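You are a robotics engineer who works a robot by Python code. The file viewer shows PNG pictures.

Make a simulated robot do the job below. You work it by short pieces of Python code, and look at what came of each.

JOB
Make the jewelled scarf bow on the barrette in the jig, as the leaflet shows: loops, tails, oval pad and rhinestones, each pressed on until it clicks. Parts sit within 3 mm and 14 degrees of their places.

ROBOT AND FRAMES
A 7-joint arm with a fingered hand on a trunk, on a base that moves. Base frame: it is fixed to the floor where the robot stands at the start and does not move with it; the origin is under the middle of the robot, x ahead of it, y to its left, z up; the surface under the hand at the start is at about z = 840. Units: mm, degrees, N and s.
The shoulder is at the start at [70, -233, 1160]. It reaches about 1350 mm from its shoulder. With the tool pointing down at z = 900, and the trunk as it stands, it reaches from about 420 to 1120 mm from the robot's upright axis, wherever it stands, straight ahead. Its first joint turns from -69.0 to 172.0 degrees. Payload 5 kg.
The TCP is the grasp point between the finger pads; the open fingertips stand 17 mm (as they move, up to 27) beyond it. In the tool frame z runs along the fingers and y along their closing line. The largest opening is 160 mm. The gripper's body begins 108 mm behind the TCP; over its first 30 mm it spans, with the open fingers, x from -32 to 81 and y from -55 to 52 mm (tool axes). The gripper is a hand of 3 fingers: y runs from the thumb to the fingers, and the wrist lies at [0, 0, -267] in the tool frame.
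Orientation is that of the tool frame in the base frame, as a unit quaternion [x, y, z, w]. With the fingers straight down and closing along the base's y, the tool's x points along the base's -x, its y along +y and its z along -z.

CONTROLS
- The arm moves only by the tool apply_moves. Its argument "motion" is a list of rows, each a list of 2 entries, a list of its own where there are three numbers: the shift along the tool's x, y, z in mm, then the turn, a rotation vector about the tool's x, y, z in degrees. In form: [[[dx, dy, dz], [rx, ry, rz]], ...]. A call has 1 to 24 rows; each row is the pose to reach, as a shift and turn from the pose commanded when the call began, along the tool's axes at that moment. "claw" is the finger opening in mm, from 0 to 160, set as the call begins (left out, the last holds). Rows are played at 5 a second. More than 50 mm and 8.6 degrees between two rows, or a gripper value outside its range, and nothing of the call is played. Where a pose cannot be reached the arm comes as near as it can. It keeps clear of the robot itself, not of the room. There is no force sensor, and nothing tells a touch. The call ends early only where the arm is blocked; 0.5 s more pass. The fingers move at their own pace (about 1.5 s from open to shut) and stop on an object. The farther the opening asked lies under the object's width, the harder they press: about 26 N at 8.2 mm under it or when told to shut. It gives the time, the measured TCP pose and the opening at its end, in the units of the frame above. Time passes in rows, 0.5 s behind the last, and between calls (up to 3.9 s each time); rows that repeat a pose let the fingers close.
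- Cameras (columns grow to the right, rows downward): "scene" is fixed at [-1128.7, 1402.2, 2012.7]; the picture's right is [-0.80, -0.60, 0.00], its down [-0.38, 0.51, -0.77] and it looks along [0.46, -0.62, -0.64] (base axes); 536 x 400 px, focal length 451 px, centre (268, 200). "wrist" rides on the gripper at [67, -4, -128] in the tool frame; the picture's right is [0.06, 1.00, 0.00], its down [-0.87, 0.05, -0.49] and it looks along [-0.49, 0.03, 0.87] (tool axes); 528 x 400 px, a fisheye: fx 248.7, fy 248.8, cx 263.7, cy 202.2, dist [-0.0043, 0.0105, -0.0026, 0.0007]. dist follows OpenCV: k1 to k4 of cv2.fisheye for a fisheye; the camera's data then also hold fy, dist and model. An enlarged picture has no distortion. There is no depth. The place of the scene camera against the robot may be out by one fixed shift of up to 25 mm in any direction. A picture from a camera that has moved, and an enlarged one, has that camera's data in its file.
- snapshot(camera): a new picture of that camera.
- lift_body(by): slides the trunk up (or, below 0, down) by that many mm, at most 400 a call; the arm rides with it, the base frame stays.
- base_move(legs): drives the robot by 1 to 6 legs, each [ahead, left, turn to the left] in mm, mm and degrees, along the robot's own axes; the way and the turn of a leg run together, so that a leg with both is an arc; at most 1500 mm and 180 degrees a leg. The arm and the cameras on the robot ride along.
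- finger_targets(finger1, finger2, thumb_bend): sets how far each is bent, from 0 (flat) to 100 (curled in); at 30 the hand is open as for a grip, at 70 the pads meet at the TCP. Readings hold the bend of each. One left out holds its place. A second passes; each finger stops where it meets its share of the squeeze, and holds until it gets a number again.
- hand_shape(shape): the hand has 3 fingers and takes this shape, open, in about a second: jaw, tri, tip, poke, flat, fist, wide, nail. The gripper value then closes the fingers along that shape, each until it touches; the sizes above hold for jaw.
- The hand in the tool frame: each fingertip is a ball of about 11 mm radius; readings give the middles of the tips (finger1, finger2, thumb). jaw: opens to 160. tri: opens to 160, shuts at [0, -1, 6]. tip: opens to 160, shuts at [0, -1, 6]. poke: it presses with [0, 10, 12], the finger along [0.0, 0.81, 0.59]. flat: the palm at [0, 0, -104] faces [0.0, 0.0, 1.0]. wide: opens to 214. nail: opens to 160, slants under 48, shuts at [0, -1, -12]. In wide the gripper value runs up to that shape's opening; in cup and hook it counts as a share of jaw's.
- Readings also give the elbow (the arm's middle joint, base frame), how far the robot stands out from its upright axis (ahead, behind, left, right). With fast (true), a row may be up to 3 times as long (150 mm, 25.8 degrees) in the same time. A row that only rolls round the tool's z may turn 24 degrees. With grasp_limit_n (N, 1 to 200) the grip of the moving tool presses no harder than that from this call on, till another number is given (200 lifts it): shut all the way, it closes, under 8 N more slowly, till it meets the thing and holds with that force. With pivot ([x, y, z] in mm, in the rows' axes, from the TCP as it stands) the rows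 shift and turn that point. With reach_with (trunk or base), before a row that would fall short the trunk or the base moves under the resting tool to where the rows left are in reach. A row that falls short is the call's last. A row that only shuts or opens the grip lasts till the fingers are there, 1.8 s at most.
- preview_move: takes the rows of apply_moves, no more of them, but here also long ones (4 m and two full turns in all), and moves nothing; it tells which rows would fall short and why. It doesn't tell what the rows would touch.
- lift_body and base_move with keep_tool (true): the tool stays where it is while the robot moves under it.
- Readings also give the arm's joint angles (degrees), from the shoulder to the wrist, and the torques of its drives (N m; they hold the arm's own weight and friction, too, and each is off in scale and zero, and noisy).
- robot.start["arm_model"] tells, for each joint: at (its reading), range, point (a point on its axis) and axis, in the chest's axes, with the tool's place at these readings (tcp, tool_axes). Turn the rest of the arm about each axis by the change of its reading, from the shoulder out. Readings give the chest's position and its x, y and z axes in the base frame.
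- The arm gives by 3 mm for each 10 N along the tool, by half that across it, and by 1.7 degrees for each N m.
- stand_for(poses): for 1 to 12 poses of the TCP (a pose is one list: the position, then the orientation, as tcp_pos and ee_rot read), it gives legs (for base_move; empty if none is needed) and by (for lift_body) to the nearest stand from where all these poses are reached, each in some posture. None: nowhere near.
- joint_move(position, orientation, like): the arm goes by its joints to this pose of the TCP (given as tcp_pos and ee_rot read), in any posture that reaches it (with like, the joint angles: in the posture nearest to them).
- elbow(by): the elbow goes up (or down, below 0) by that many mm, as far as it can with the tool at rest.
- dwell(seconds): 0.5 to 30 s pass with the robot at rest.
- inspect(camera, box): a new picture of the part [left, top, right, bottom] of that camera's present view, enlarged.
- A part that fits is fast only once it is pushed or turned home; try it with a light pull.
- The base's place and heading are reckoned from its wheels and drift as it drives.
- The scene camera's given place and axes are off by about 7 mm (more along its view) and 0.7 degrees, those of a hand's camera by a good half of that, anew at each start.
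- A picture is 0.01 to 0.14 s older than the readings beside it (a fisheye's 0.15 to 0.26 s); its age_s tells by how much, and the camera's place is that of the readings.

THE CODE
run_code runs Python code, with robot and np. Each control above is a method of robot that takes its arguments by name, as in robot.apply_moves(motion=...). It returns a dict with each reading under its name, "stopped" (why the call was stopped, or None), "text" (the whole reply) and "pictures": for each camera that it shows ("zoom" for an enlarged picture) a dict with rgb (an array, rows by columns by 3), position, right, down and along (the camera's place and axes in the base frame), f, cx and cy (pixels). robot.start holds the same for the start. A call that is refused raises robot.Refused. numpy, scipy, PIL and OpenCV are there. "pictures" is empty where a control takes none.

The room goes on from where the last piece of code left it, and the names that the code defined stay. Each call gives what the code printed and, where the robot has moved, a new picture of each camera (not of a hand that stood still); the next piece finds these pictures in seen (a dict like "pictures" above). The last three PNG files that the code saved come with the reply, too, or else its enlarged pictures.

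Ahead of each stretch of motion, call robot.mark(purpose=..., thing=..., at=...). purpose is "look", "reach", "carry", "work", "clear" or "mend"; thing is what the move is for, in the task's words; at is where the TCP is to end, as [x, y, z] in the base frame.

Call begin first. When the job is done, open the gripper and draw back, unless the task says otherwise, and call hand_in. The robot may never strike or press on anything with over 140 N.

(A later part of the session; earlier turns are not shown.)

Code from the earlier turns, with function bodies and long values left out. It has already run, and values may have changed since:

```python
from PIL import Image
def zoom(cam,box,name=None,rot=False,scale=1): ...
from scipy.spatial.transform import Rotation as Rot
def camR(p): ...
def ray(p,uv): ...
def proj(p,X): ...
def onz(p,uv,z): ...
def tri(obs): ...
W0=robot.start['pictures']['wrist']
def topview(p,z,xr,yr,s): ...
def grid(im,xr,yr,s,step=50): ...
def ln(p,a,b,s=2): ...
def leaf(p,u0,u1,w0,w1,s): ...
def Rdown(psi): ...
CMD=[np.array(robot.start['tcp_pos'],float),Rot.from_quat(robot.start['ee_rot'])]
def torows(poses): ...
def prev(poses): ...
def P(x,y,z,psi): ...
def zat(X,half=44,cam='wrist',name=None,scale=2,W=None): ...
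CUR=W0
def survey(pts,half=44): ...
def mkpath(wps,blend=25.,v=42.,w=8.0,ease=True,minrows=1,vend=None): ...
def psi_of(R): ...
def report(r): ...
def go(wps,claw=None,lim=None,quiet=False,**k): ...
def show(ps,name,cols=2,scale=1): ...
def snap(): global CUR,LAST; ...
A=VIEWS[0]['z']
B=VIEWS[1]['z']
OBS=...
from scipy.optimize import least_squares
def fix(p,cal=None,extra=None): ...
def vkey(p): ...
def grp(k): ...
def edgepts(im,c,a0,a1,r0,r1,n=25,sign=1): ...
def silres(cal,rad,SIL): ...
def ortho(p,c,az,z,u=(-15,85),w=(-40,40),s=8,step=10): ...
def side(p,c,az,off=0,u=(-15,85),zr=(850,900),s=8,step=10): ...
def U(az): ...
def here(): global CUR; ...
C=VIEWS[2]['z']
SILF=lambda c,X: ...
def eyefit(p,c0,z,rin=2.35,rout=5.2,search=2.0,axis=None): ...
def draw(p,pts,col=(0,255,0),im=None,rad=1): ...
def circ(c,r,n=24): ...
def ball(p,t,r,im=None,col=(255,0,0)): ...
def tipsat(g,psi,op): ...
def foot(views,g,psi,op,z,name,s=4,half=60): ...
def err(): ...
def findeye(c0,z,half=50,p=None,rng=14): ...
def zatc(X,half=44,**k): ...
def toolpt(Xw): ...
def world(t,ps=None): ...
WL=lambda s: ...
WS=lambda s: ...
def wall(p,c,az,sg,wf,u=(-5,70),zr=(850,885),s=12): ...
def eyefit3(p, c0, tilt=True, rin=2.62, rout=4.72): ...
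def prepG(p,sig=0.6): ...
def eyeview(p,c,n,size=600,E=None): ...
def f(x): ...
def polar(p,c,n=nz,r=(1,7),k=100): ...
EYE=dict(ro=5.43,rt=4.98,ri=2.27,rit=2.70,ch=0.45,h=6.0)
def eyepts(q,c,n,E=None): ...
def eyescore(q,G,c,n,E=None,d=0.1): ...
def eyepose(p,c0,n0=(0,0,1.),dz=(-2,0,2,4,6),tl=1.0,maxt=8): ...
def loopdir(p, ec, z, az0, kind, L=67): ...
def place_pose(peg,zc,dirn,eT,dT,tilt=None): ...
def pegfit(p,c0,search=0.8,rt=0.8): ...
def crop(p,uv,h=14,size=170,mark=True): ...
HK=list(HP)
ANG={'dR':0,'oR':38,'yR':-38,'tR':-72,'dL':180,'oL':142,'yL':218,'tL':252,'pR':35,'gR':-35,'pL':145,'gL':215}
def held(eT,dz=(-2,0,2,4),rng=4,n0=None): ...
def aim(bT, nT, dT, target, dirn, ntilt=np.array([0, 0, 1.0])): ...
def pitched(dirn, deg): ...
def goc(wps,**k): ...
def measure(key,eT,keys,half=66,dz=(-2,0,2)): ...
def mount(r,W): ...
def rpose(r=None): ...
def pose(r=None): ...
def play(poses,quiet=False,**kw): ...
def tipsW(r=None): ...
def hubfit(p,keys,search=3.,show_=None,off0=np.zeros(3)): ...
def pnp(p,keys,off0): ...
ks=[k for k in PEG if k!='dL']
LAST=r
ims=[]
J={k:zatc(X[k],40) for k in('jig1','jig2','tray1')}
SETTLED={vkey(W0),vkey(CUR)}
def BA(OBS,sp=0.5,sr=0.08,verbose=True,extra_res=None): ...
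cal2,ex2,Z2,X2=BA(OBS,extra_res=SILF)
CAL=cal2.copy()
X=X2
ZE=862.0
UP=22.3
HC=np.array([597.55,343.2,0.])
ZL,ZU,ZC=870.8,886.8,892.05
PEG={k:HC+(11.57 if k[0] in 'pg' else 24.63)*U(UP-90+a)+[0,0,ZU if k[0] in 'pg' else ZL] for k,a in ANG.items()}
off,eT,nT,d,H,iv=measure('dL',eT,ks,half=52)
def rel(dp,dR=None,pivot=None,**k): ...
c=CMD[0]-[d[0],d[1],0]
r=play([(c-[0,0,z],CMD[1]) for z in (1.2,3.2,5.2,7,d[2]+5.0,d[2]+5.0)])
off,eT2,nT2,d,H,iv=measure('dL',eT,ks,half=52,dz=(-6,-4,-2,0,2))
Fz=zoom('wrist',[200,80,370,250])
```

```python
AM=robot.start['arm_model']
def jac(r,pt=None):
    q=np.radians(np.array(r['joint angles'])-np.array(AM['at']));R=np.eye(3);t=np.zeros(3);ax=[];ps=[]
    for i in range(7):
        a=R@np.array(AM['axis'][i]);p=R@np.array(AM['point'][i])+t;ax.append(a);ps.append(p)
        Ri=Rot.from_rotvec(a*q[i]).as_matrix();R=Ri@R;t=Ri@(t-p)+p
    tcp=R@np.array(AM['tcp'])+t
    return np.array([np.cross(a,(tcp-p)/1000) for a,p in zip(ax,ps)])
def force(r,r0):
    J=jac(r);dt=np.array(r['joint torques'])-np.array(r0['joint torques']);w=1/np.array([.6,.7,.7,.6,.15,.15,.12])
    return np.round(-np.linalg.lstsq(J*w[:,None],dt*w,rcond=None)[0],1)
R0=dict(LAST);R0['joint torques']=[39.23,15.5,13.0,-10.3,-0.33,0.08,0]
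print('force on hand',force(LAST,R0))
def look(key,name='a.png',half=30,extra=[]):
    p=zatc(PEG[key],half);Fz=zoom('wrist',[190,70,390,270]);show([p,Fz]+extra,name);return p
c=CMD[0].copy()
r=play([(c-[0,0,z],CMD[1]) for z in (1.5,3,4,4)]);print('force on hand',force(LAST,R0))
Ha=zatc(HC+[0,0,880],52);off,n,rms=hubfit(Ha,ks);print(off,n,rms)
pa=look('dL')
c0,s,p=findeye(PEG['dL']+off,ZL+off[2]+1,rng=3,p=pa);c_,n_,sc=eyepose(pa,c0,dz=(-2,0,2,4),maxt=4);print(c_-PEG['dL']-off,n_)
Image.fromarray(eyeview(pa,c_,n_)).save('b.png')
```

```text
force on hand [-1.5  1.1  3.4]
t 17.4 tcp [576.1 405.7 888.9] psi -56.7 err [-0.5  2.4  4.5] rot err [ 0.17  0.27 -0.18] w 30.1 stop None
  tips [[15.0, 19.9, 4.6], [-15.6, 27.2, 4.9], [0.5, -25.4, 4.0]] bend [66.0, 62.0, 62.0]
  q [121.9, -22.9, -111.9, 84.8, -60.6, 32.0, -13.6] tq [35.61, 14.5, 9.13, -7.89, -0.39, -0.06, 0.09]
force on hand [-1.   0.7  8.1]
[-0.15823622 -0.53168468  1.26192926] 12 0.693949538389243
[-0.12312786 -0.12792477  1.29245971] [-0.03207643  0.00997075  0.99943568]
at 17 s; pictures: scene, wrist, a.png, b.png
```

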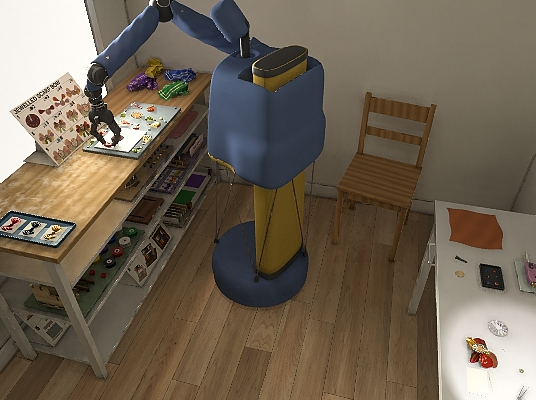

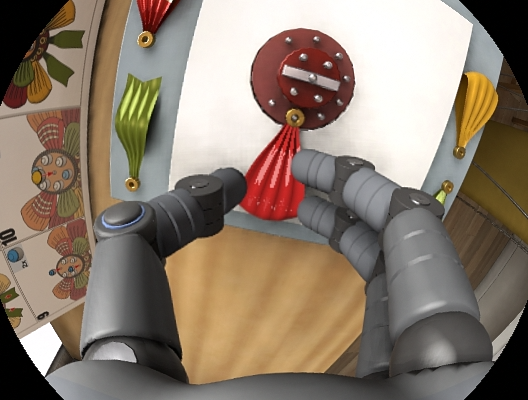

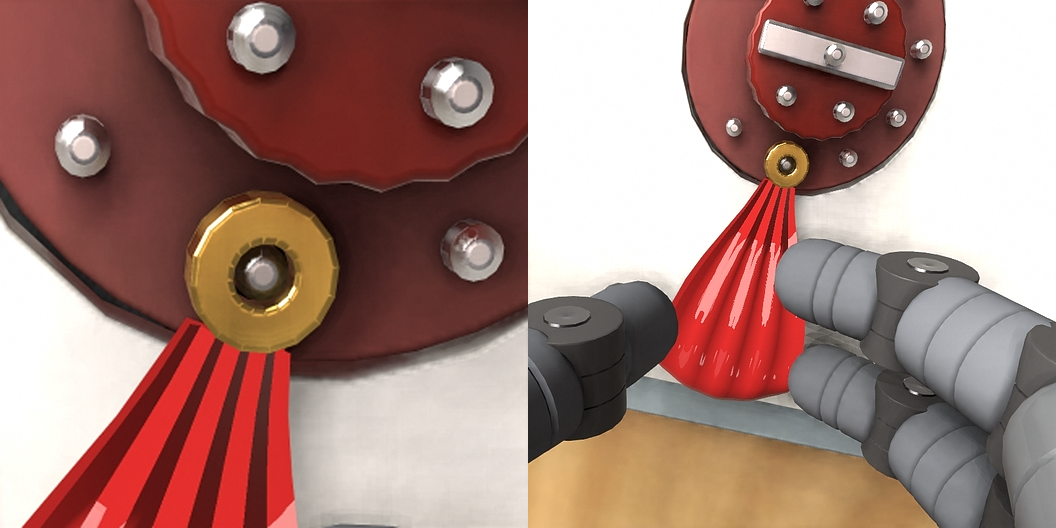

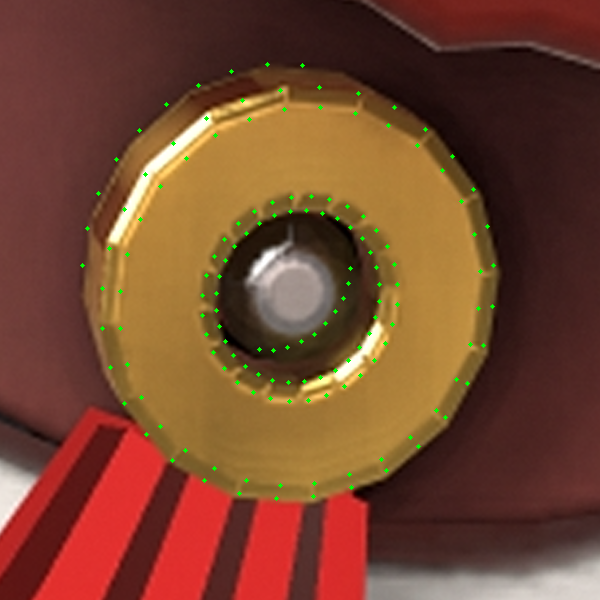

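```python
print(pnp(Ha,ks,off))
c=CMD[0].copy()
r=play([(c+[0,0,z],CMD[1]) for z in (2,4.5,6.5,8,8)]);print('force on hand',force(LAST,R0))
Hb=zatc(HC+[0,0,880],52);off,n,rms=hubfit(Hb,ks);print(off,n,rms,pnp(Hb,ks,off))
pb=look('dL')
c0,s,p=findeye(PEG['dL']+off,ZL+off[2]+1,rng=3,p=pb);c_,n_,sc=eyepose(pb,c0,dz=(-4,-2,0,2),maxt=4);print(c_-PEG['dL']-off,n_)
```

```text
(array([-0.21, -0.57,  0.97, -0.41, -0.11,  0.28]), 12, np.float64(0.18411612926191315))
t 18.9 tcp [574.8 405.3 895.4] psi -56.9 err [-1.8  2.   3. ] rot err [ 0.17  0.27 -0.03] w 25.8 stop None
  tips [[15.0, 19.9, 4.6], [-15.3, 24.7, 6.1], [-0.2, -22.7, 4.0]] bend [66.0, 64.0, 64.0]
  q [122.2, -22.7, -111.5, 85.0, -60.8, 32.2, -13.6] tq [39.38, 14.02, 13.46, -10.03, -0.13, -0.07, 0.16]
force on hand [ 0.1 -0.8  0.7]
[ 0.43180707 -0.09530799  1.06003162] 11 1.0573828022239264 (array([ 0.45, -0.16,  0.58, -0.34, -0.14, -0.41]), 11, np.float64(1.0604266813757146))
[-1.26151951  0.07039583  0.89004948] [-0.03001029  0.02239778  0.99929862]
at 19 s; pictures: scene, wrist, a.png
```

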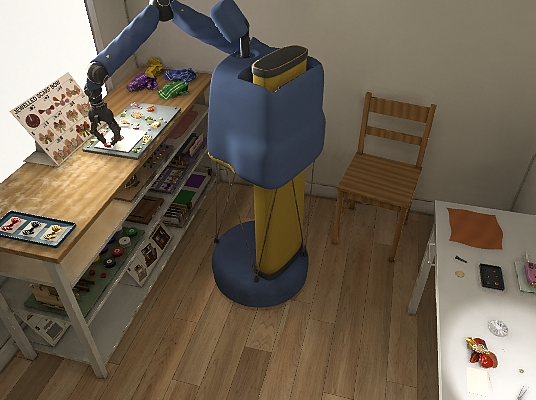

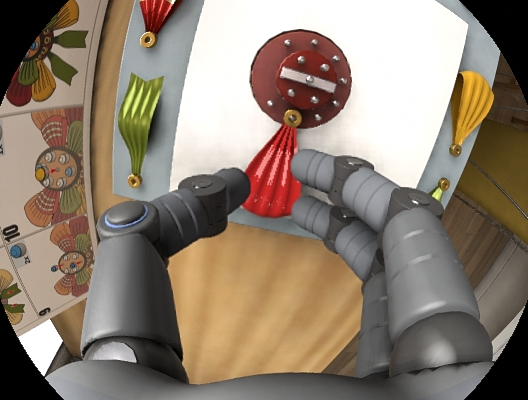

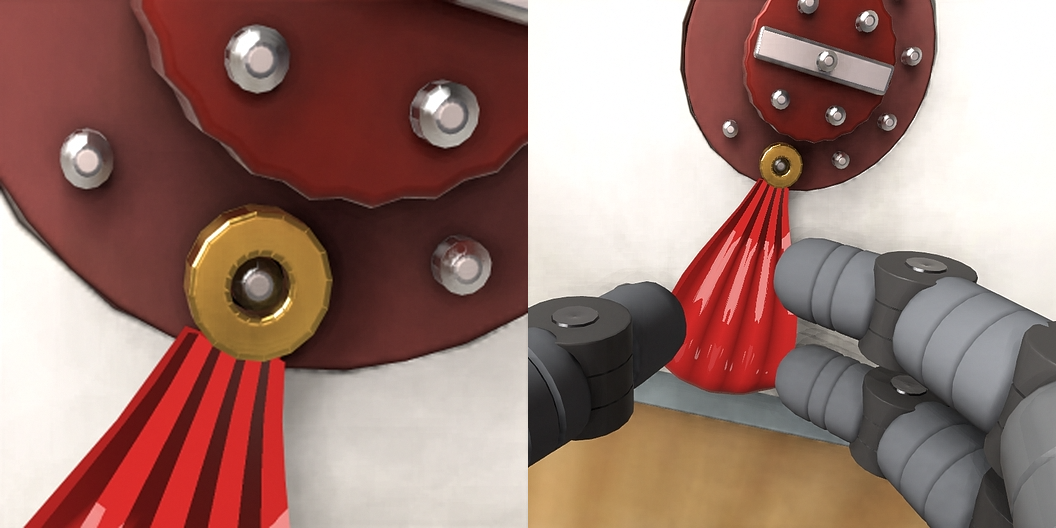

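```python
def mkpath(wps,blend=25.,v=42.,w=8.0,ease=True,minrows=1,settle=True):
    pts=[(CMD[0],CMD[1])]+list(wps)
    def lerp(a,b,t): return (a[0]+(b[0]-a[0])*t, a[1]*Rot.from_rotvec((a[1].inv()*b[1]).as_rotvec()*t))
    dense=[pts[0]];cur=pts[0]
    for i in range(1,len(pts)):
        a,b=pts[i-1],pts[i]
        if i<len(pts)-1:
            c=pts[i+1];la=np.linalg.norm(b[0]-a[0]);lc=np.linalg.norm(c[0]-b[0])
            bl=min(blend,0.5*la,0.5*lc)
            s=lerp(b,a,bl/max(la,1e-6));e=lerp(b,c,bl/max(lc,1e-6))
            dense+=[lerp(cur,s,t) for t in np.linspace(0,1,40)[1:]]
            dense+=[lerp(lerp(s,b,t),lerp(b,e,t),t) for t in np.linspace(0,1,20)[1:]];cur=e
        else: dense+=[lerp(cur,b,t) for t in np.linspace(0,1,40)[1:]]
    cost=[0]
    for a,b in zip(dense[:-1],dense[1:]):
        cost.append(cost[-1]+max(np.linalg.norm(b[0]-a[0])/v,np.degrees((a[1].inv()*b[1]).magnitude())/w,1e-9))
    cost=np.array(cost);T=cost[-1]
    wt=[0.45,0.65,0.22] if ease else [1.]
    while (np.array(wt)/sum(wt)*T).max()>1.04 or len(wt)<minrows: wt.insert(1,1.)
    if settle: wt.append(0.01)
    ss=np.cumsum(wt)/sum(wt)*T
    out=[]
    for s in ss:
        j=min(max(np.searchsorted(cost,s),1),len(cost)-1)
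        out.append(lerp(dense[j-1],dense[j],float(np.clip((s-cost[j-1])/(cost[j]-cost[j-1]),0,1))))
    return out
def chain(*segs):
    # segs: (waypoints, options); rows of all, one after another
    sv=list(CMD);out=[]
    for wps,k in segs:
        o=mkpath(wps,**k);out+=o;CMD[0],CMD[1]=o[-1][0].copy(),o[-1][1]
    CMD[0],CMD[1]=sv;return out
eD1=np.array([752,62,ZE]);g=eD1+46*U(8)
robot.mark(purpose='clear',thing='dark red loop',at=[575,405,930])
r=play([(CMD[0]+[0,0,z],CMD[1]) for z in (1,5)],claw=52,quiet=True)
p=look('dL','b.png')
robot.mark(purpose='reach',thing='second dark red loop',at=[float(g[0]),float(g[1]),875])
p_,R_=pose()
r=goc([(p_+[3,-5,42],R_),P(720,150,945,230),P(g[0],g[1],915,205)],blend=40)
e,s,p=findeye(eD1,ZE,rng=20);print(e,s)
Fz=zoom('wrist',[160,70,380,270])
show([ortho(Fz,e,8,ZE+3,s=6),Fz],'a.png')
```

```text
t 23.9 tcp [798.5  68.4 913.8] psi -154.9 err [-0.7  2.   0.7] rot err [-0.02 -0.   -0.19] w 51.4 stop None
  tips [[15.2, 36.1, 6.3], [-15.2, 36.1, 6.8], [0.3, -37.4, 5.0]] bend [57.0, 57.0, 57.0]
  q [115.5, 10.0, -114.8, 90.0, -69.7, 24.6, 54.0] tq [51.33, 2.63, 15.86, -7.81, -0.26, 0.19, 0.2]
[757.5   57.15 862.  ] 17.91591390859307
at 24 s; pictures: scene, wrist, b.png, a.png
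```

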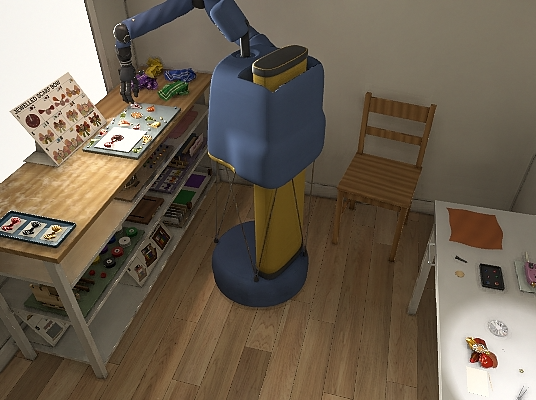

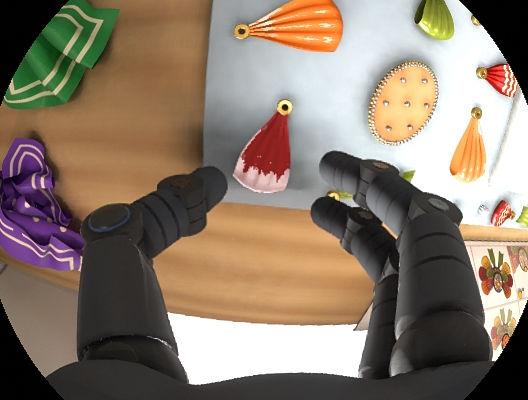

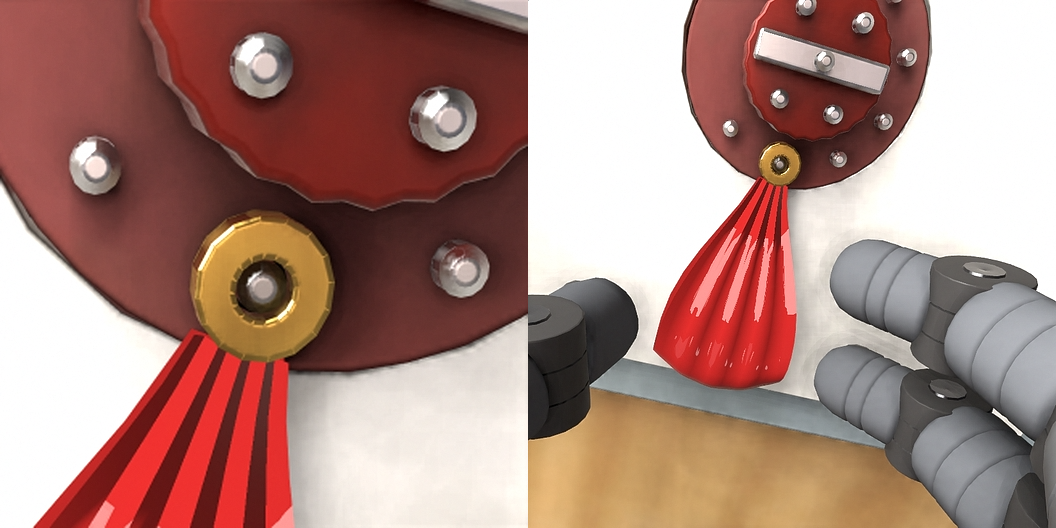

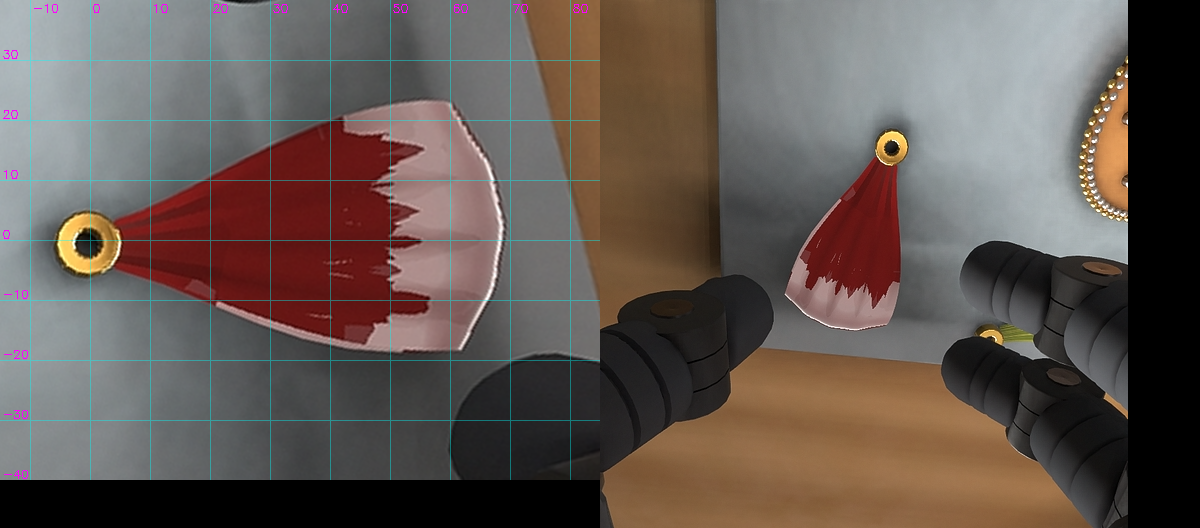

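```python
def loopcloud(kind):
    if kind=='L':L,Lc,wf,hs,hh=68.3,60.5,lambda s:1.02*np.interp(s,[0,5,10,20,30,40,50,56,61],[2.5,3,5,9.7,14.3,18,20,20.4,20.2]),[0,10,20,30,40,50,56],[2.5,4,6.5,10,12.7,14.3,14.3]
    else:L,Lc,wf,hs,hh=51,44.5,lambda s:1.02*np.interp(s,[0,5,10,20,30,38,45],[2.5,3,5.5,10.5,14.7,16.3,16.3]),[0,10,20,30,38],[2.5,4.7,8.5,11.7,12.8]
    H=hh[-1];pts=[]
    for t in np.linspace(-1,1,41):
        Le=L-(L-Lc)*t*t;hs_=1+0.15*(1-t*t)
        for u in np.linspace(0.07,1,70):
            s=u*Le;s0=u*Lc;h=np.interp(s0,hs,hh)*hs_;rr=7.;d=s-(Le-rr)
            k=np.sqrt(max(0,1-(d/rr)**2)) if d>0 else 1
            zs=np.linspace(-1,1,9) if (abs(t)==1 or u==1) else (-1,1)
            for z in zs:pts.append([s,t*wf(s0),h/2+z*k*h/2])
        for a in np.linspace(-80,80,17):
            pts.append([Le-7+7*np.cos(np.radians(a)),t*wf(Lc),H*hs_/2*(1+np.sin(np.radians(a)))])
    a=np.linspace(0,6.28,24);pts+=[[5.5*np.cos(x),5.5*np.sin(x),z] for x in a for z in(0,3,6)]
    return np.array(pts)
CL={'L':loopcloud('L'),'S':loopcloud('S')}
def contacts(kind,s,w,delta,h,sg=1,verbose=True):
    # sg=+1: the two fingers lie on the loop's left; returns ball centres in the loop frame
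    ax=U(sg*delta);cl=sg*U(sg*delta+90);c=np.array([s,w,h]);out=[]
    for nm,xo,sd,rr in(('inner',-15,1,11),('outer',15,1,11),('thumb',0,-1,11.7)):
        for y in np.arange(60,-15,-0.2):
            b=c+ax*xo+cl*sd*y;D=np.linalg.norm(CL[kind]-b,axis=1);i=np.argmin(D)
            if D[i]<=rr:break
        n=(b-CL[kind][i])/D[i];out.append((b,y,n,CL[kind][i]))
        if verbose:print('  ',nm,'y %.1f'%y,'ball',np.round(b,1),'touch',np.round(CL[kind][i],1),'off-normal %.0f'%np.degrees(np.arccos(n@cl*sd)),'nz %.2f'%n[2])
    return out
def nbgap(b,kind,ang,r0,dang=None,dz=0):
    # clearance of ball centre b (loop frame) from the neighbour loop turned by ang about the hub
    Q=Rot.from_euler('z',ang,degrees=True).apply(CL[kind]+[r0,0,dz])-[r0,0,0]
    return np.linalg.norm(Q-b,axis=1).min()-11.7
for s_,w_,dl in[(50,0,25),(52,0,25),(50,0,32),(52,1,32),(54,2,32),(52,2,40)]:
    print(s_,w_,dl);o=contacts('L',s_,w_,dl,12.5);print('   gap',round(nbgap(o[2][0],'L',-38,24.6),1))
```

```text
50 0 25
   inner y 32.0 ball [22.9 22.7 12.5] touch [27.9 13.6  9.3] off-normal 18 nz 0.30
   outer y 27.8 ball [51.8 31.5 12.5] touch [52.3 20.6 12.5] off-normal 22 nz -0.00
   thumb y 34.2 ball [ 64.5 -31.   12.5] touch [ 59.7 -20.7  10.5] off-normal 10 nz 0.17
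   gap -0.6
52 0 25
   inner y 33.0 ball [24.5 23.6 12.5] touch [29.5 14.4  9.8] off-normal 15 nz 0.25
   outer y 27.8 ball [53.8 31.5 12.5] touch [54.8 20.7 12.4] off-normal 20 nz 0.01
   thumb y 33.2 ball [ 66.  -30.1  12.5] touch [ 59.7 -20.7  10.5] off-normal 13 nz 0.17
   gap 1.2
50 0 32
   inner y 33.6 ball [19.5 20.5 12.5] touch [24.6 12.1  8.1] off-normal 24 nz 0.40
   outer y 27.4 ball [48.2 31.2 12.5] touch [49.9 20.4 12.5] off-normal 23 nz 0.00
   thumb y 33.8 ball [ 67.9 -28.7  12.5] touch [ 60.1 -20.6   9.6] off-normal 19 nz 0.25
   gap 3.5
52 1 32
   inner y 33.8 ball [21.4 21.7 12.5] touch [27.1 13.2  9. ] off-normal 19 nz 0.33
   outer y 26.4 ball [50.7 31.3 12.5] touch [51.5 20.5 12.5] off-normal 28 nz -0.00
   thumb y 32.8 ball [ 69.4 -26.8  12.5] touch [ 60.8 -19.6   9.7] off-normal 22 nz 0.24
   gap 5.7
54 2 32
   inner y 34.0 ball [23.3 22.9 12.5] touch [28.7 14.   9.5] off-normal 16 nz 0.27
   outer y 25.4 ball [53.3 31.5 12.5] touch [54.  20.7 12.5] off-normal 28 nz -0.00
   thumb y 31.8 ball [ 70.9 -25.   12.5] touch [ 61.6 -18.6   9.9] off-normal 27 nz 0.23
   gap 7.9
52 2 40
   inner y 35.4 ball [17.8 19.5 12.5] touch [23.  11.3  7.5] off-normal 28 nz 0.45
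   outer y 25.2 ball [47.3 30.9 12.5] touch [49.1 20.2 12.4] off-normal 31 nz 0.01
   thumb y 32.0 ball [ 72.6 -22.5  12.5] touch [ 62.9 -16.5  10.1] off-normal 22 nz 0.20
   gap 10.7
at 24 s; pictures: none, as the robot has not moved
```

```python
def grip_pose(e,dirn,s,w,delta,sg,z):
    g=e+s*U(dirn)+sg*w*U(dirn+90)
    psi=dirn+180+delta if sg>0 else dirn-delta
    return P(g[0],g[1],z,psi)
dirn=10.4
gp=grip_pose(e,dirn,52,0.5,28,1,874.5)
r=goc([(gp[0]+[0,0,20],gp[1]),gp],v=10,w=6,blend=8)
F0=zoom('wrist',[190,90,370,270]);print(pose()[0],gp[0])
e,s,p=findeye(e,ZE,rng=8);print(e,s)
Image.fromarray(F0['rgb']).save('a.png')
```

```text
t 25.5 tcp [808.4  67.2 877.3] psi -141.8 err [-1.1  1.7  4. ] rot err [-0.04  0.04 -0.05] w 51.7 stop None
  tips [[15.2, 36.1, 6.3], [-15.3, 35.8, 5.7], [0.3, -37.4, 5.0]] bend [57.0, 57.0, 57.0]
  q [114.2, 8.8, -118.0, 88.8, -66.3, 24.1, 41.0] tq [49.57, 3.03, 14.35, -8.74, -0.19, -0.24, 0.15]
[807.34959821  66.77803928 877.93631396] [808.55545691  67.02878129 874.5       ]
[756.9  55.8 862. ] 18.222023761183134
at 26 s; pictures: scene, wrist, a.png
```

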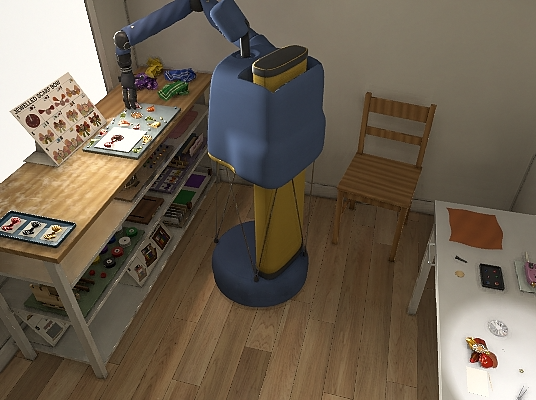

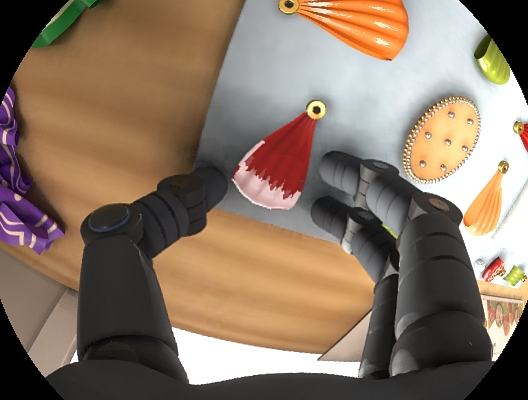

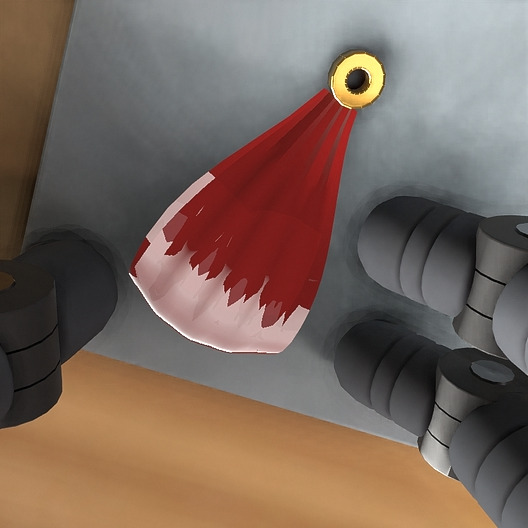

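```python
c_,n_,sc=eyepose(p,e,dz=(-4,-2,0,2),maxt=3);print(c_,n_,sc,toolpt(c_))
S=zoom('scene',[115,85,155,125],'b.png')
Fz=zoom('wrist',[150,110,400,270]);im=None
for t,rr in zip(tipsW(),(11,11,11.7)):im=ball(Fz,t,rr,im)
Image.fromarray(im).resize((1056,int(im.shape[0]*2))).save('a.png')
```

```text
[756.91229529  55.05608153 865.3308993 ] [ 0.0012802  -0.02464031  0.99969556] 19.578392028808594 [46.90672888 21.95655711 12.56545595]
at 26 s; pictures: b.png, a.png
```

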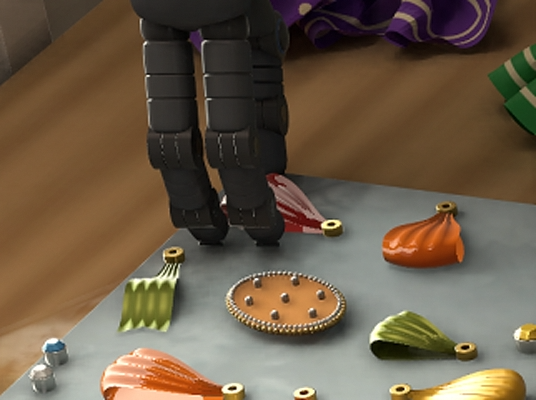

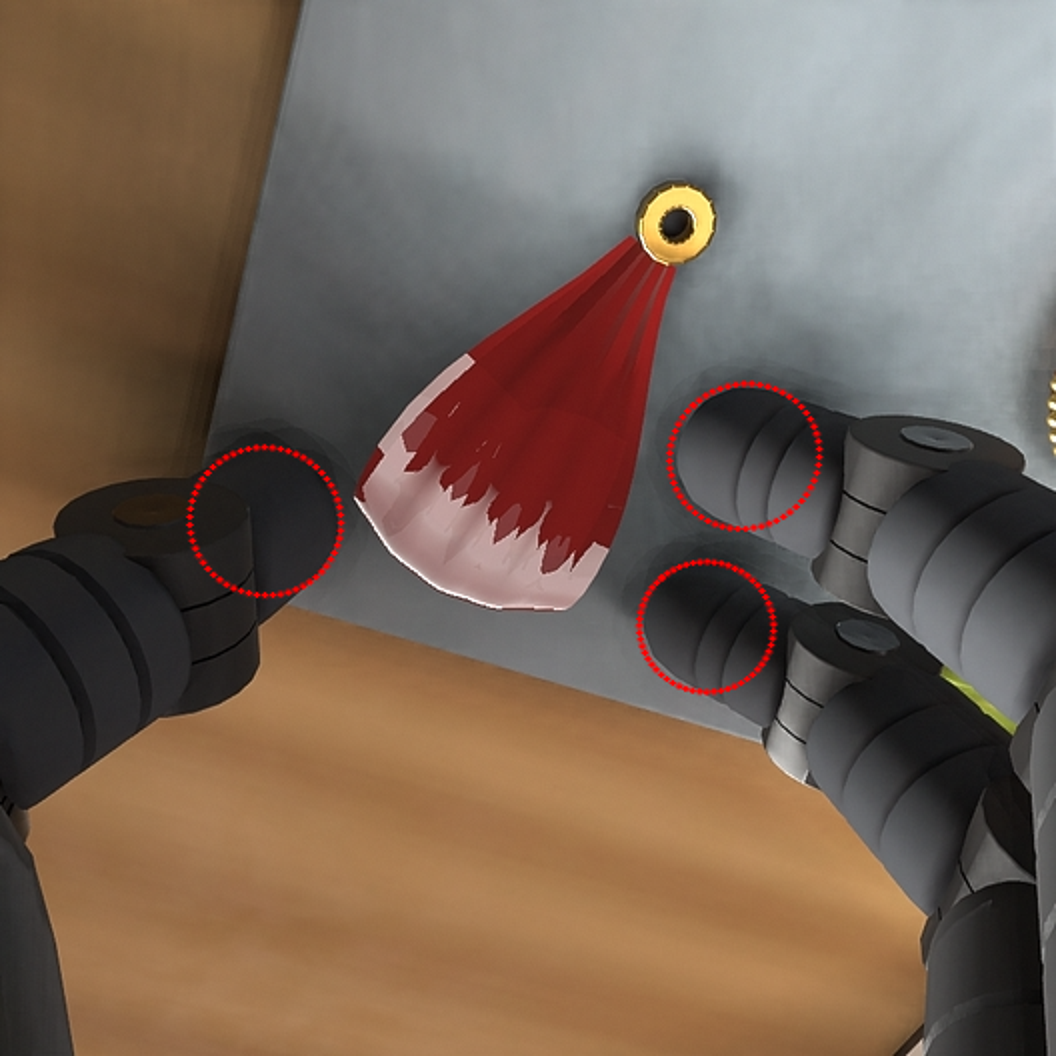

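```python
eT0=toolpt(c_)
r=play([(CMD[0]+[0,0,3],CMD[1])],quiet=True) if False else None
r=play([(CMD[0]+[0,0,3],CMD[1])]*3,claw=0,grasp_limit_n=12)
F1=zoom('wrist',[190,90,370,270])
eT,nT,sc,iv1=held(eT0,dz=(-2,0,2));print(eT0,eT,nT,sc)
robot.mark(purpose='carry',thing='second dark red loop',at=[615,270,885])
r=go([(CMD[0]+[0,0,30],CMD[1])],v=14)
F2=zoom('wrist',[190,90,370,270])
eT,nT,sc,iv2=held(eT,dz=(-2,0,2,4,6));print(eT,nT,sc)
show([F1,F2,iv1,iv2],'a.png')
```

```text
t 26.6 tcp [807.8  67.  879.1] psi -141.9 err [-1.7  1.5  2.8] rot err [-0.04  0.04  0.06] w 35.5 stop None
  tips [[15.1, 30.8, 7.6], [-15.1, 23.3, 6.0], [0.1, -30.4, 5.7]] bend [59.0, 63.0, 61.0]
  q [114.3, 8.7, -118.0, 88.8, -66.5, 24.2, 41.0] tq [52.15, 2.73, 14.24, -7.73, -0.34, -0.17, 0.07]
[46.90672888 21.95655711 12.56545595] [47.27629655 24.19357608 15.88195118] [ 0.02322258 -0.05907514 -0.99798339] 19.698368072509766
t 28.1 tcp [808.9  66.7 908.8] psi -141.9 err [-0.6  1.2  2.5] rot err [-0.04  0.04  0.06] w 2.2 stop None
  tips [[14.1, 12.9, 6.8], [-15.4, 8.6, 5.8], [0.6, -16.1, 4.7]] bend [69.0, 71.0, 69.0]
  q [116.0, 8.9, -117.0, 88.4, -68.1, 25.9, 40.3] tq [51.66, 3.12, 15.88, -8.42, -0.24, 0.04, 0.04]
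[46.92110347 26.27605111 42.77553075] [ 0.00283055 -0.01630453 -0.99986307] 19.606821060180664
at 28 s; pictures: scene, wrist, a.png
```

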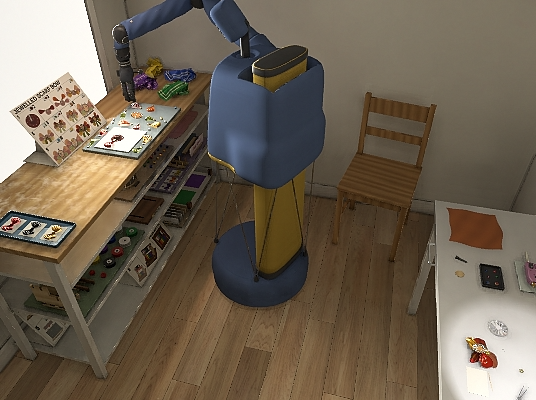

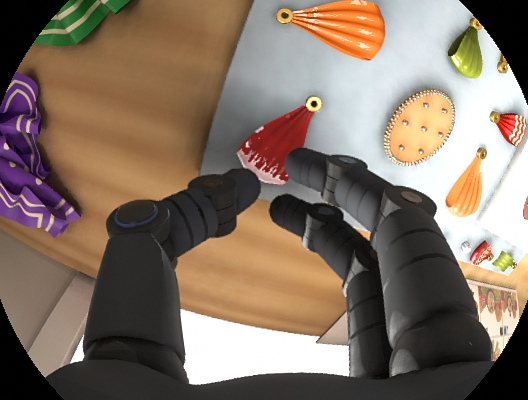

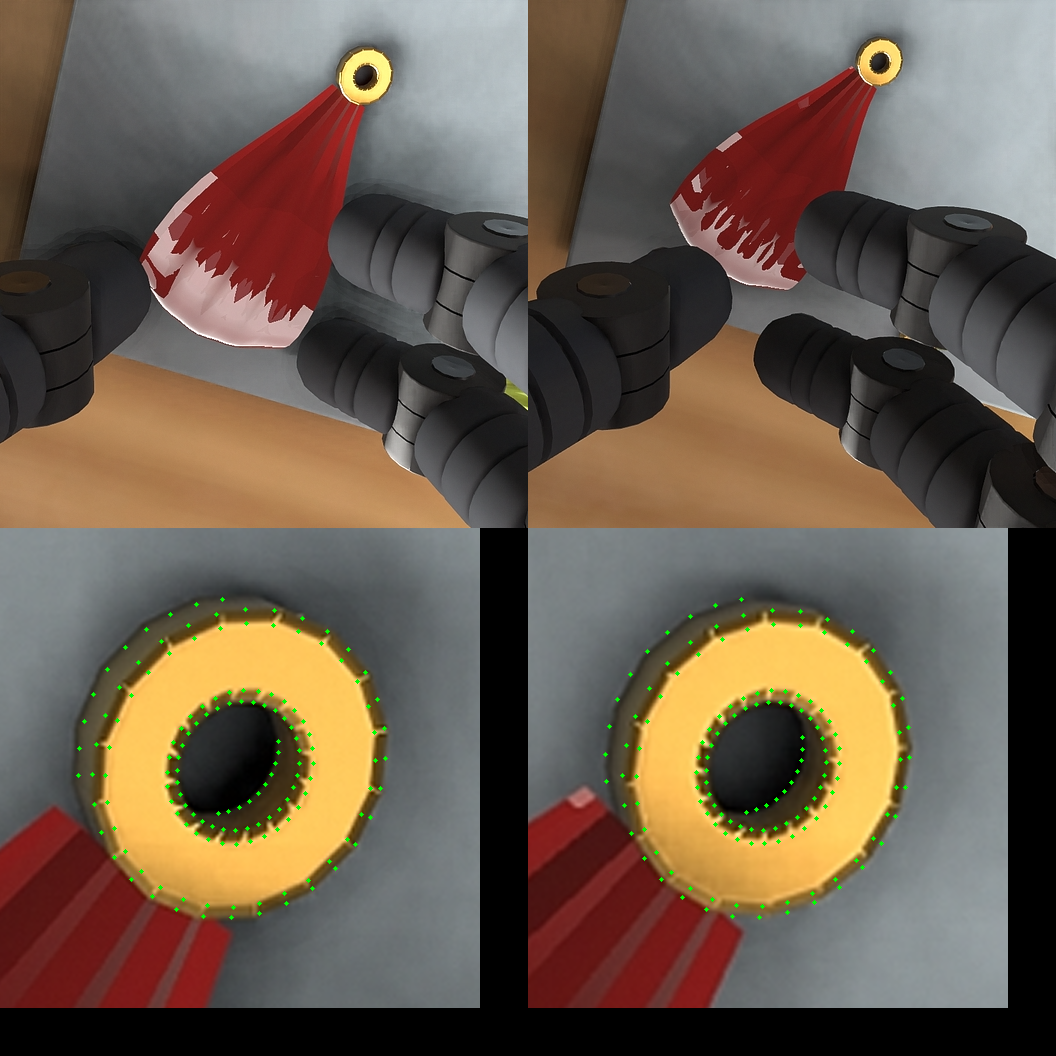

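```python
e,s,p=findeye(e,ZE+2,rng=10);print(e,s)
Fz=zoom('wrist',[200,70,360,230])
show([ortho(Fz,e,10,ZE+5,s=6)],'a.png')
for s_,w_,dl in[(52,0,0),(50,0,4),(49,-1,6),(48,0,8)]:
    print(s_,w_,dl);o=contacts('L',s_,w_,dl,12)
# height of the camera over the pad, from the pad's pegs
PB=B['pad'];pb_=[(883,224),(909,285),(874,339),(808,343),(780,285),(813,228),(843,285)]
Pz=zatc(X['padc'],56);show([Pz,B['pad'],C['pad']],'b.png')
```

```text
[755.45  60.15 864.  ] 19.13850962980792
52 0 0
   inner y 28.8 ball [37.  28.8 12. ] touch [40.1 18.4 12.7] off-normal 17 nz -0.07
   outer y 28.8 ball [67.  28.8 12. ] touch [60.1 20.6  9.6] off-normal 42 nz 0.22
   thumb y 32.2 ball [ 52.  -32.2  12. ] touch [ 53.2 -20.6  12.5] off-normal 6 nz -0.04
50 0 4
   inner y 28.6 ball [33.  27.5 12. ] touch [36.9 17.2 11.9] off-normal 16 nz 0.01
   outer y 30.0 ball [62.9 31.  12. ] touch [59.7 20.7 10.5] off-normal 23 nz 0.14
   thumb y 32.2 ball [ 52.2 -32.1  12. ] touch [ 53.2 -20.6  12.5] off-normal 9 nz -0.04
49 -1 6
   inner y 29.4 ball [31.  26.7 12. ] touch [35.2 16.6 11.4] off-normal 17 nz 0.05
   outer y 31.0 ball [60.7 31.4 12. ] touch [58.9 20.7 11.7] off-normal 16 nz 0.02
   thumb y 31.4 ball [ 52.3 -32.2  12. ] touch [ 53.2 -20.6  12.5] off-normal 11 nz -0.04
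48 0 8
   inner y 28.2 ball [29.2 25.8 12. ] touch [33.6 15.9 11. ] off-normal 17 nz 0.09
   outer y 29.8 ball [58.7 31.6 12. ] touch [58.1 20.7 12.6] off-normal 12 nz -0.05
   thumb y 32.6 ball [ 52.5 -32.3  12. ] touch [ 53.2 -20.6  12.5] off-normal 11 nz -0.04
at 28 s; pictures: a.png, b.png
```

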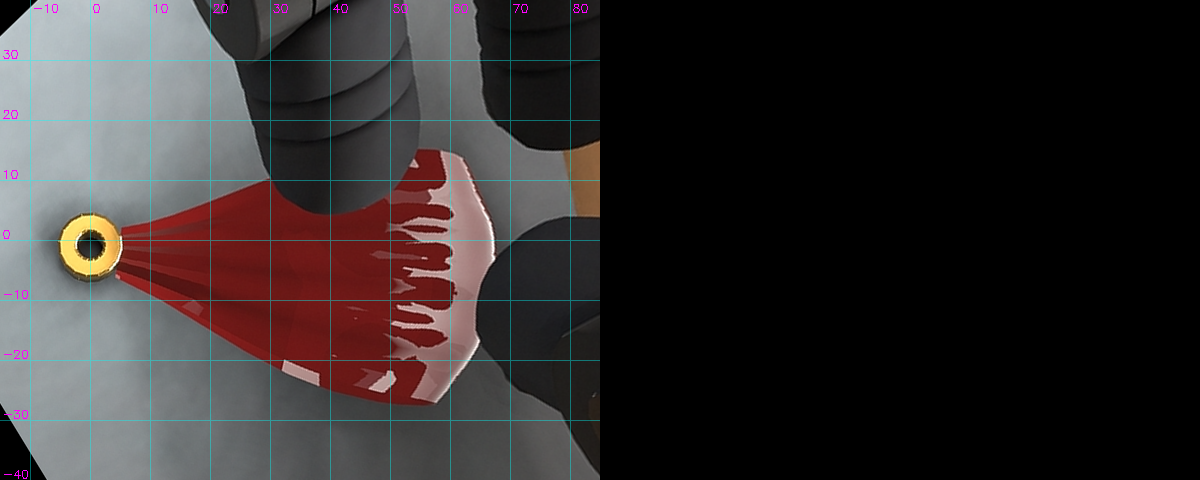

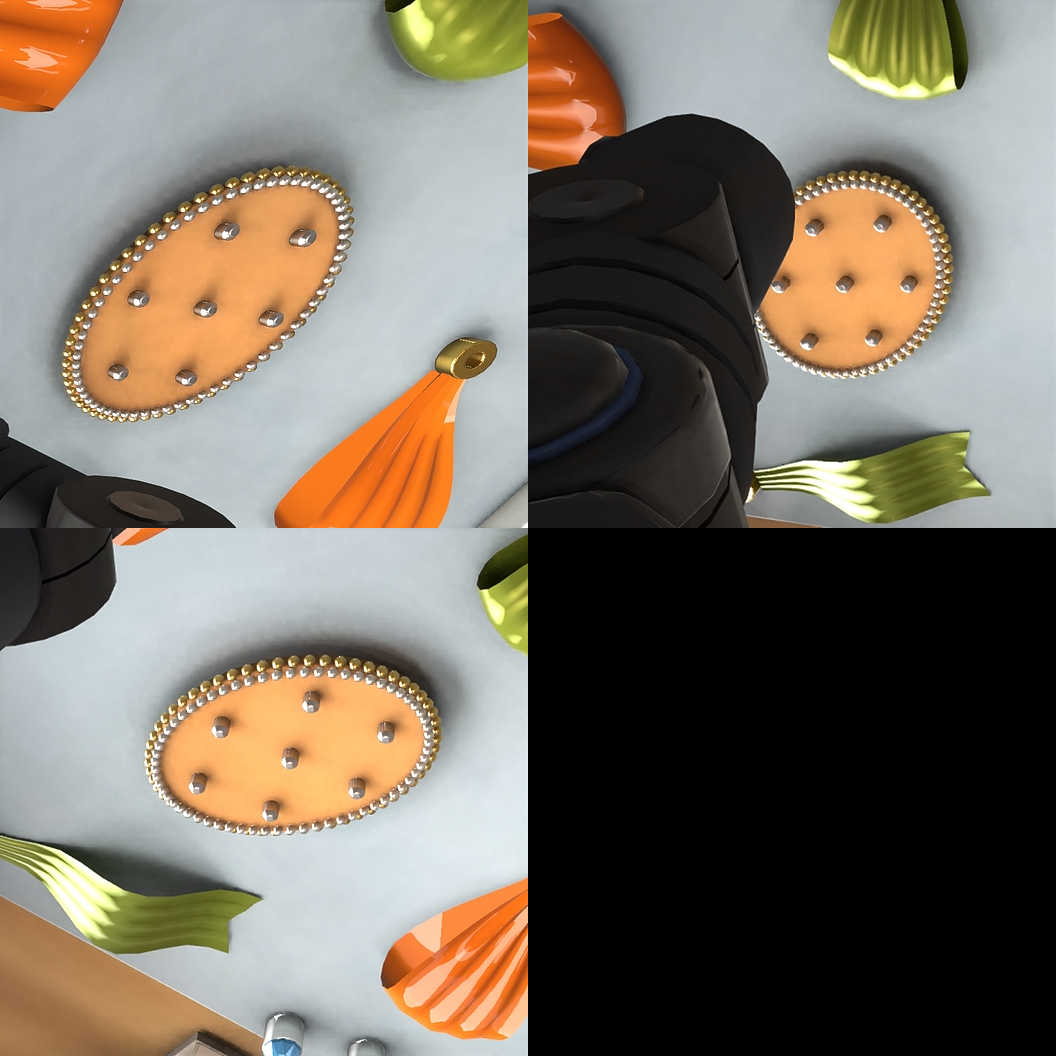

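```python
SETTLED.add(vkey(CUR))
OBS['padc'].append((Pz,(208.5,309)))
c,s,p=findeye(X['eO2'],ZE+1,half=40,rng=5);print(c-X['eO2'],s);OBS['eO2'].append((p,tuple(proj(fix(p),c)[0])));ims=[crop(p,proj(fix(p),c)[0],50,200)]
OBS['eO1']=[]
for p,uv in[(Pz,(479,356)),(A['pad'],(478,171)),(B['p1'],None)]:
    if uv is None:uv=proj(fix(p),c+[0,0,0])[0]
    c,s=eyefit(p,onz(fix(p),uv,ZE),ZE,search=1.5 if p is not B['p1'] else 4);print(c,s);u=proj(fix(p),c)[0];OBS['eO1'].append((p,tuple(u)));ims.append(crop(p,u,40,200))
show(ims,'a.png',cols=4)
cal2,ex2,Z2,X2=BA(OBS,extra_res=SILF)
print(X2['c'],np.linalg.norm(X2['dL']-X2['dR'])/2)
```

```text
[-2.15        0.25        1.16537699] 15.556842958558066
[658.26143109 206.78476257 862.        ] 6.331057391710578
[660.7926843  205.14760115 862.        ] 9.284902117809615
[660.8426843  207.54760115 862.        ] 15.017102806636085
cal [-0.13 -0.74  0.06 -3.    0.43  3.67] sd [0.09 0.08 0.09 0.36 0.35 0.53] rms 0.1825546776226546
{'c': (893.2, 0.7), 'eye': (863.1, 0.7), 'jig': (867.3, 0.8), 'low': (871.9, 0.7), 'padc': (869.6, 0.7), 'tray': (857.2, 0.9), 'up': (887.9, 0.7), 'w1': (866.3, 0.9)}
[399.3, 352.4, 1262.7] True [ 0.01 -0.04  0.03  0.36  0.02  0.16]
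[483.0, 181.7, 1161.1] False [ 0.05  0.09  0.01  1.37 -2.05 -0.95]
[598.9, -15.0, 1053.7] False [ 0.2   0.07  0.14  0.86 -0.68 -0.4 ]
[612.3, 355.0, 1044.5] False [-0.24 -0.08 -0.03 -0.04  0.51 -0.75]
[613.9, 358.7, 1027.4] True [-0.01  0.03 -0.04 -0.77  0.01  0.37]
[758.5, 23.6, 1037.0] True [-0.   -0.02 -0.04  0.24  0.   -0.55]
[596.91216367 343.00565854 893.16480936] 24.513269227604955
at 28 s; pictures: a.png
```

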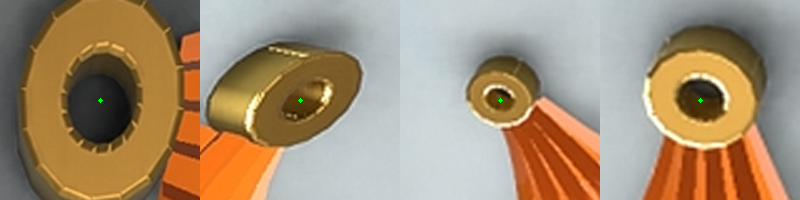

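```python
CAL=cal2.copy();X=X2;Z=Z2;ZE=863.2;ZT=857.2;ZJ=867.2
HC=np.array([596.9,343.1,0.]);ZL,ZU,ZC=871.9,887.9,893.15
PEG={k:HC+(11.5 if k[0] in 'pg' else 24.5)*U(UP-90+a)+[0,0,ZU if k[0] in 'pg' else ZL] for k,a in ANG.items()};PEG['c']=HC+[0,0,ZC]
e,s,p=findeye(e,ZE+.5,rng=4);dirn=5.0
gp=grip_pose(e,dirn,48.5,-0.5,7,1,874.0)
robot.mark(purpose='mend',thing='second dark red loop',at=[float(a) for a in gp[0]])
r=goc([(gp[0]+[0,0,26],gp[1])],claw=50,v=10,w=6,settle=False);R0=dict(LAST)
r=go([(CMD[0]-[0,0,26],CMD[1])],v=8);print(pose()[0],gp[0],force(LAST,R0))
F0=zoom('wrist',[190,90,370,270]);S=zoom('scene',[115,85,155,125])
e,s,p=findeye(e,ZE,rng=4);c_,n_,sc=eyepose(p,e,dz=(-4,-2,0,2),maxt=3);print(c_,n_,sc,toolpt(c_))
show([F0,S],'a.png')
```

```text
t 29.6 tcp [802.8  62.5 898.6] psi -168.1 err [-1.9  1.   1.3] rot err [ 0.17 -0.   -0.01] w 48.9 stop None
  tips [[15.0, 35.1, 7.6], [-15.2, 35.3, 5.8], [0.5, -36.7, 4.0]] bend [57.0, 58.0, 58.0]
  q [113.3, 10.5, -113.6, 89.3, -71.2, 22.6, 65.9] tq [52.35, 3.98, 14.6, -6.92, -0.18, 0.04, -0.04]
t 30.9 tcp [802.   62.6 876. ] psi -167.8 err [-2.7  1.1  4.7] rot err [ 0.07 -0.13 -0.25] w 49.6 stop None
  tips [[14.8, 34.8, 6.2], [-15.2, 35.4, 5.4], [0.5, -36.7, 4.0]] bend [58.0, 58.0, 58.0]
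  q [112.1, 10.3, -114.6, 89.4, -69.8, 21.5, 66.2] tq [46.03, 2.64, 11.15, -6.52, -0.29, -0.38, 0.25]
[802.17914942  62.86560594 877.7809904 ] [803.80902073  64.07895617 874.        ] [-1.5  0.4  9. ]
[754.75579167  60.17723978 864.254505  ] [-0.01232501 -0.04696304  0.99882059] 19.6044979095459 [46.96430858  7.21600747 13.47037252]
at 31 s; pictures: scene, wrist, a.png
```

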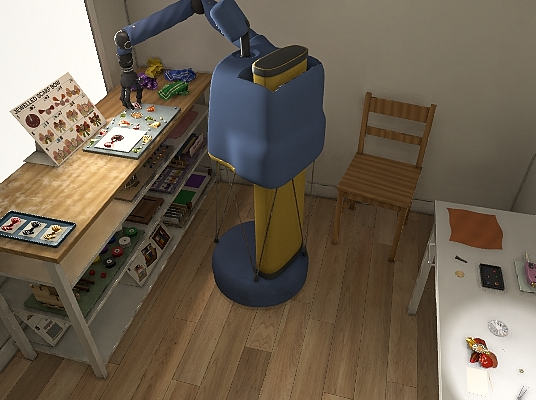

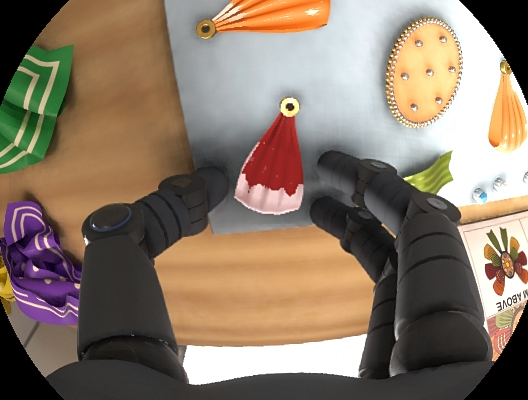

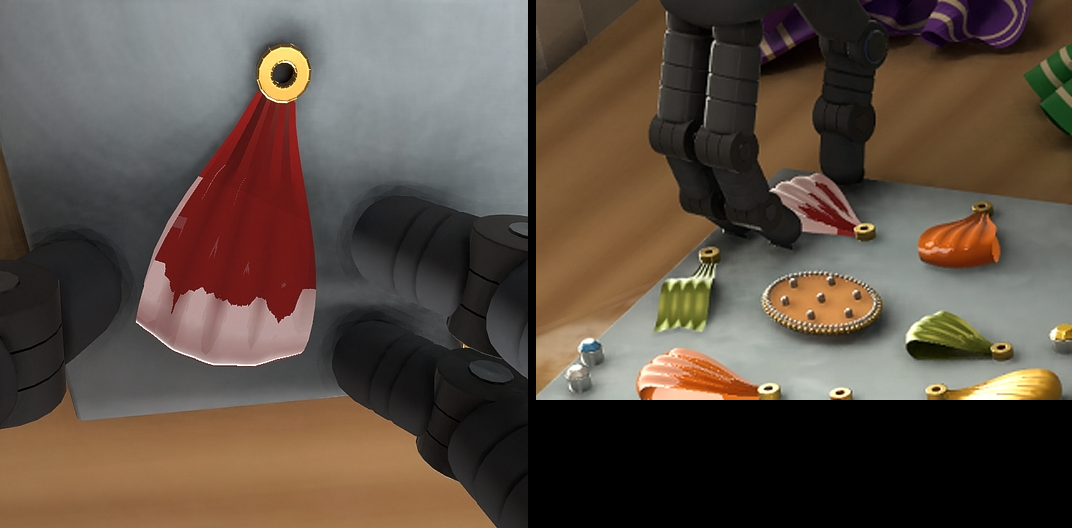

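```python
eT0=toolpt(c_)
r=play([(CMD[0]+[0,0,2],CMD[1])]*3,claw=0,grasp_limit_n=10);print(force(LAST,R0))
F1=zoom('wrist',[190,90,370,270])
robot.mark(purpose='carry',thing='second dark red loop',at=[615,270,885])
r=play([(CMD[0]+[0,0,z],CMD[1]) for z in(3,8,15,22,25,25.1)])
F2=zoom('wrist',[190,90,370,270])
eT,nT,sc,iv2=held(eT0,dz=(-2,0,2,4,6));print(eT0,eT,nT,sc)
S=zoom('scene',[115,80,155,120])
show([F1,F2,iv2,S],'a.png')
```

```text
t 32.0 tcp [803.6  63.2 878.4] psi -168.0 err [-1.1  1.7  5.1] rot err [ 0.18 -0.11 -0.12] w 34.3 stop None
  tips [[15.6, 27.4, 6.0], [-15.2, 27.5, 6.6], [-0.2, -30.2, 4.5]] bend [61.0, 61.0, 61.0]
  q [112.1, 10.2, -114.6, 89.3, -69.9, 21.5, 66.3] tq [48.04, 3.44, 13.54, -6.3, -0.58, -0.19, 0.06]
[-0.4  0.9  5.2]
t 33.3 tcp [801.8  62.5 899.6] psi -168.0 err [-2.9  1.   1.2] rot err [-0.05 -0.14 -0.12] w 33.0 stop None
  tips [[14.7, 26.9, 5.3], [-15.5, 27.6, 6.6], [-0.1, -27.8, 5.3]] bend [62.0, 61.0, 62.0]
  q [113.4, 10.5, -113.6, 89.3, -71.1, 22.7, 66.0] tq [52.71, 3.66, 15.46, -6.71, -0.25, 0.23, 0.01]
[46.96430858  7.21600747 13.47037252] [47.3655721   9.63482221 13.74895342] [ 0.03391727  0.03090702 -0.99894663] 19.839805603027344
at 33 s; pictures: scene, wrist, a.png
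```

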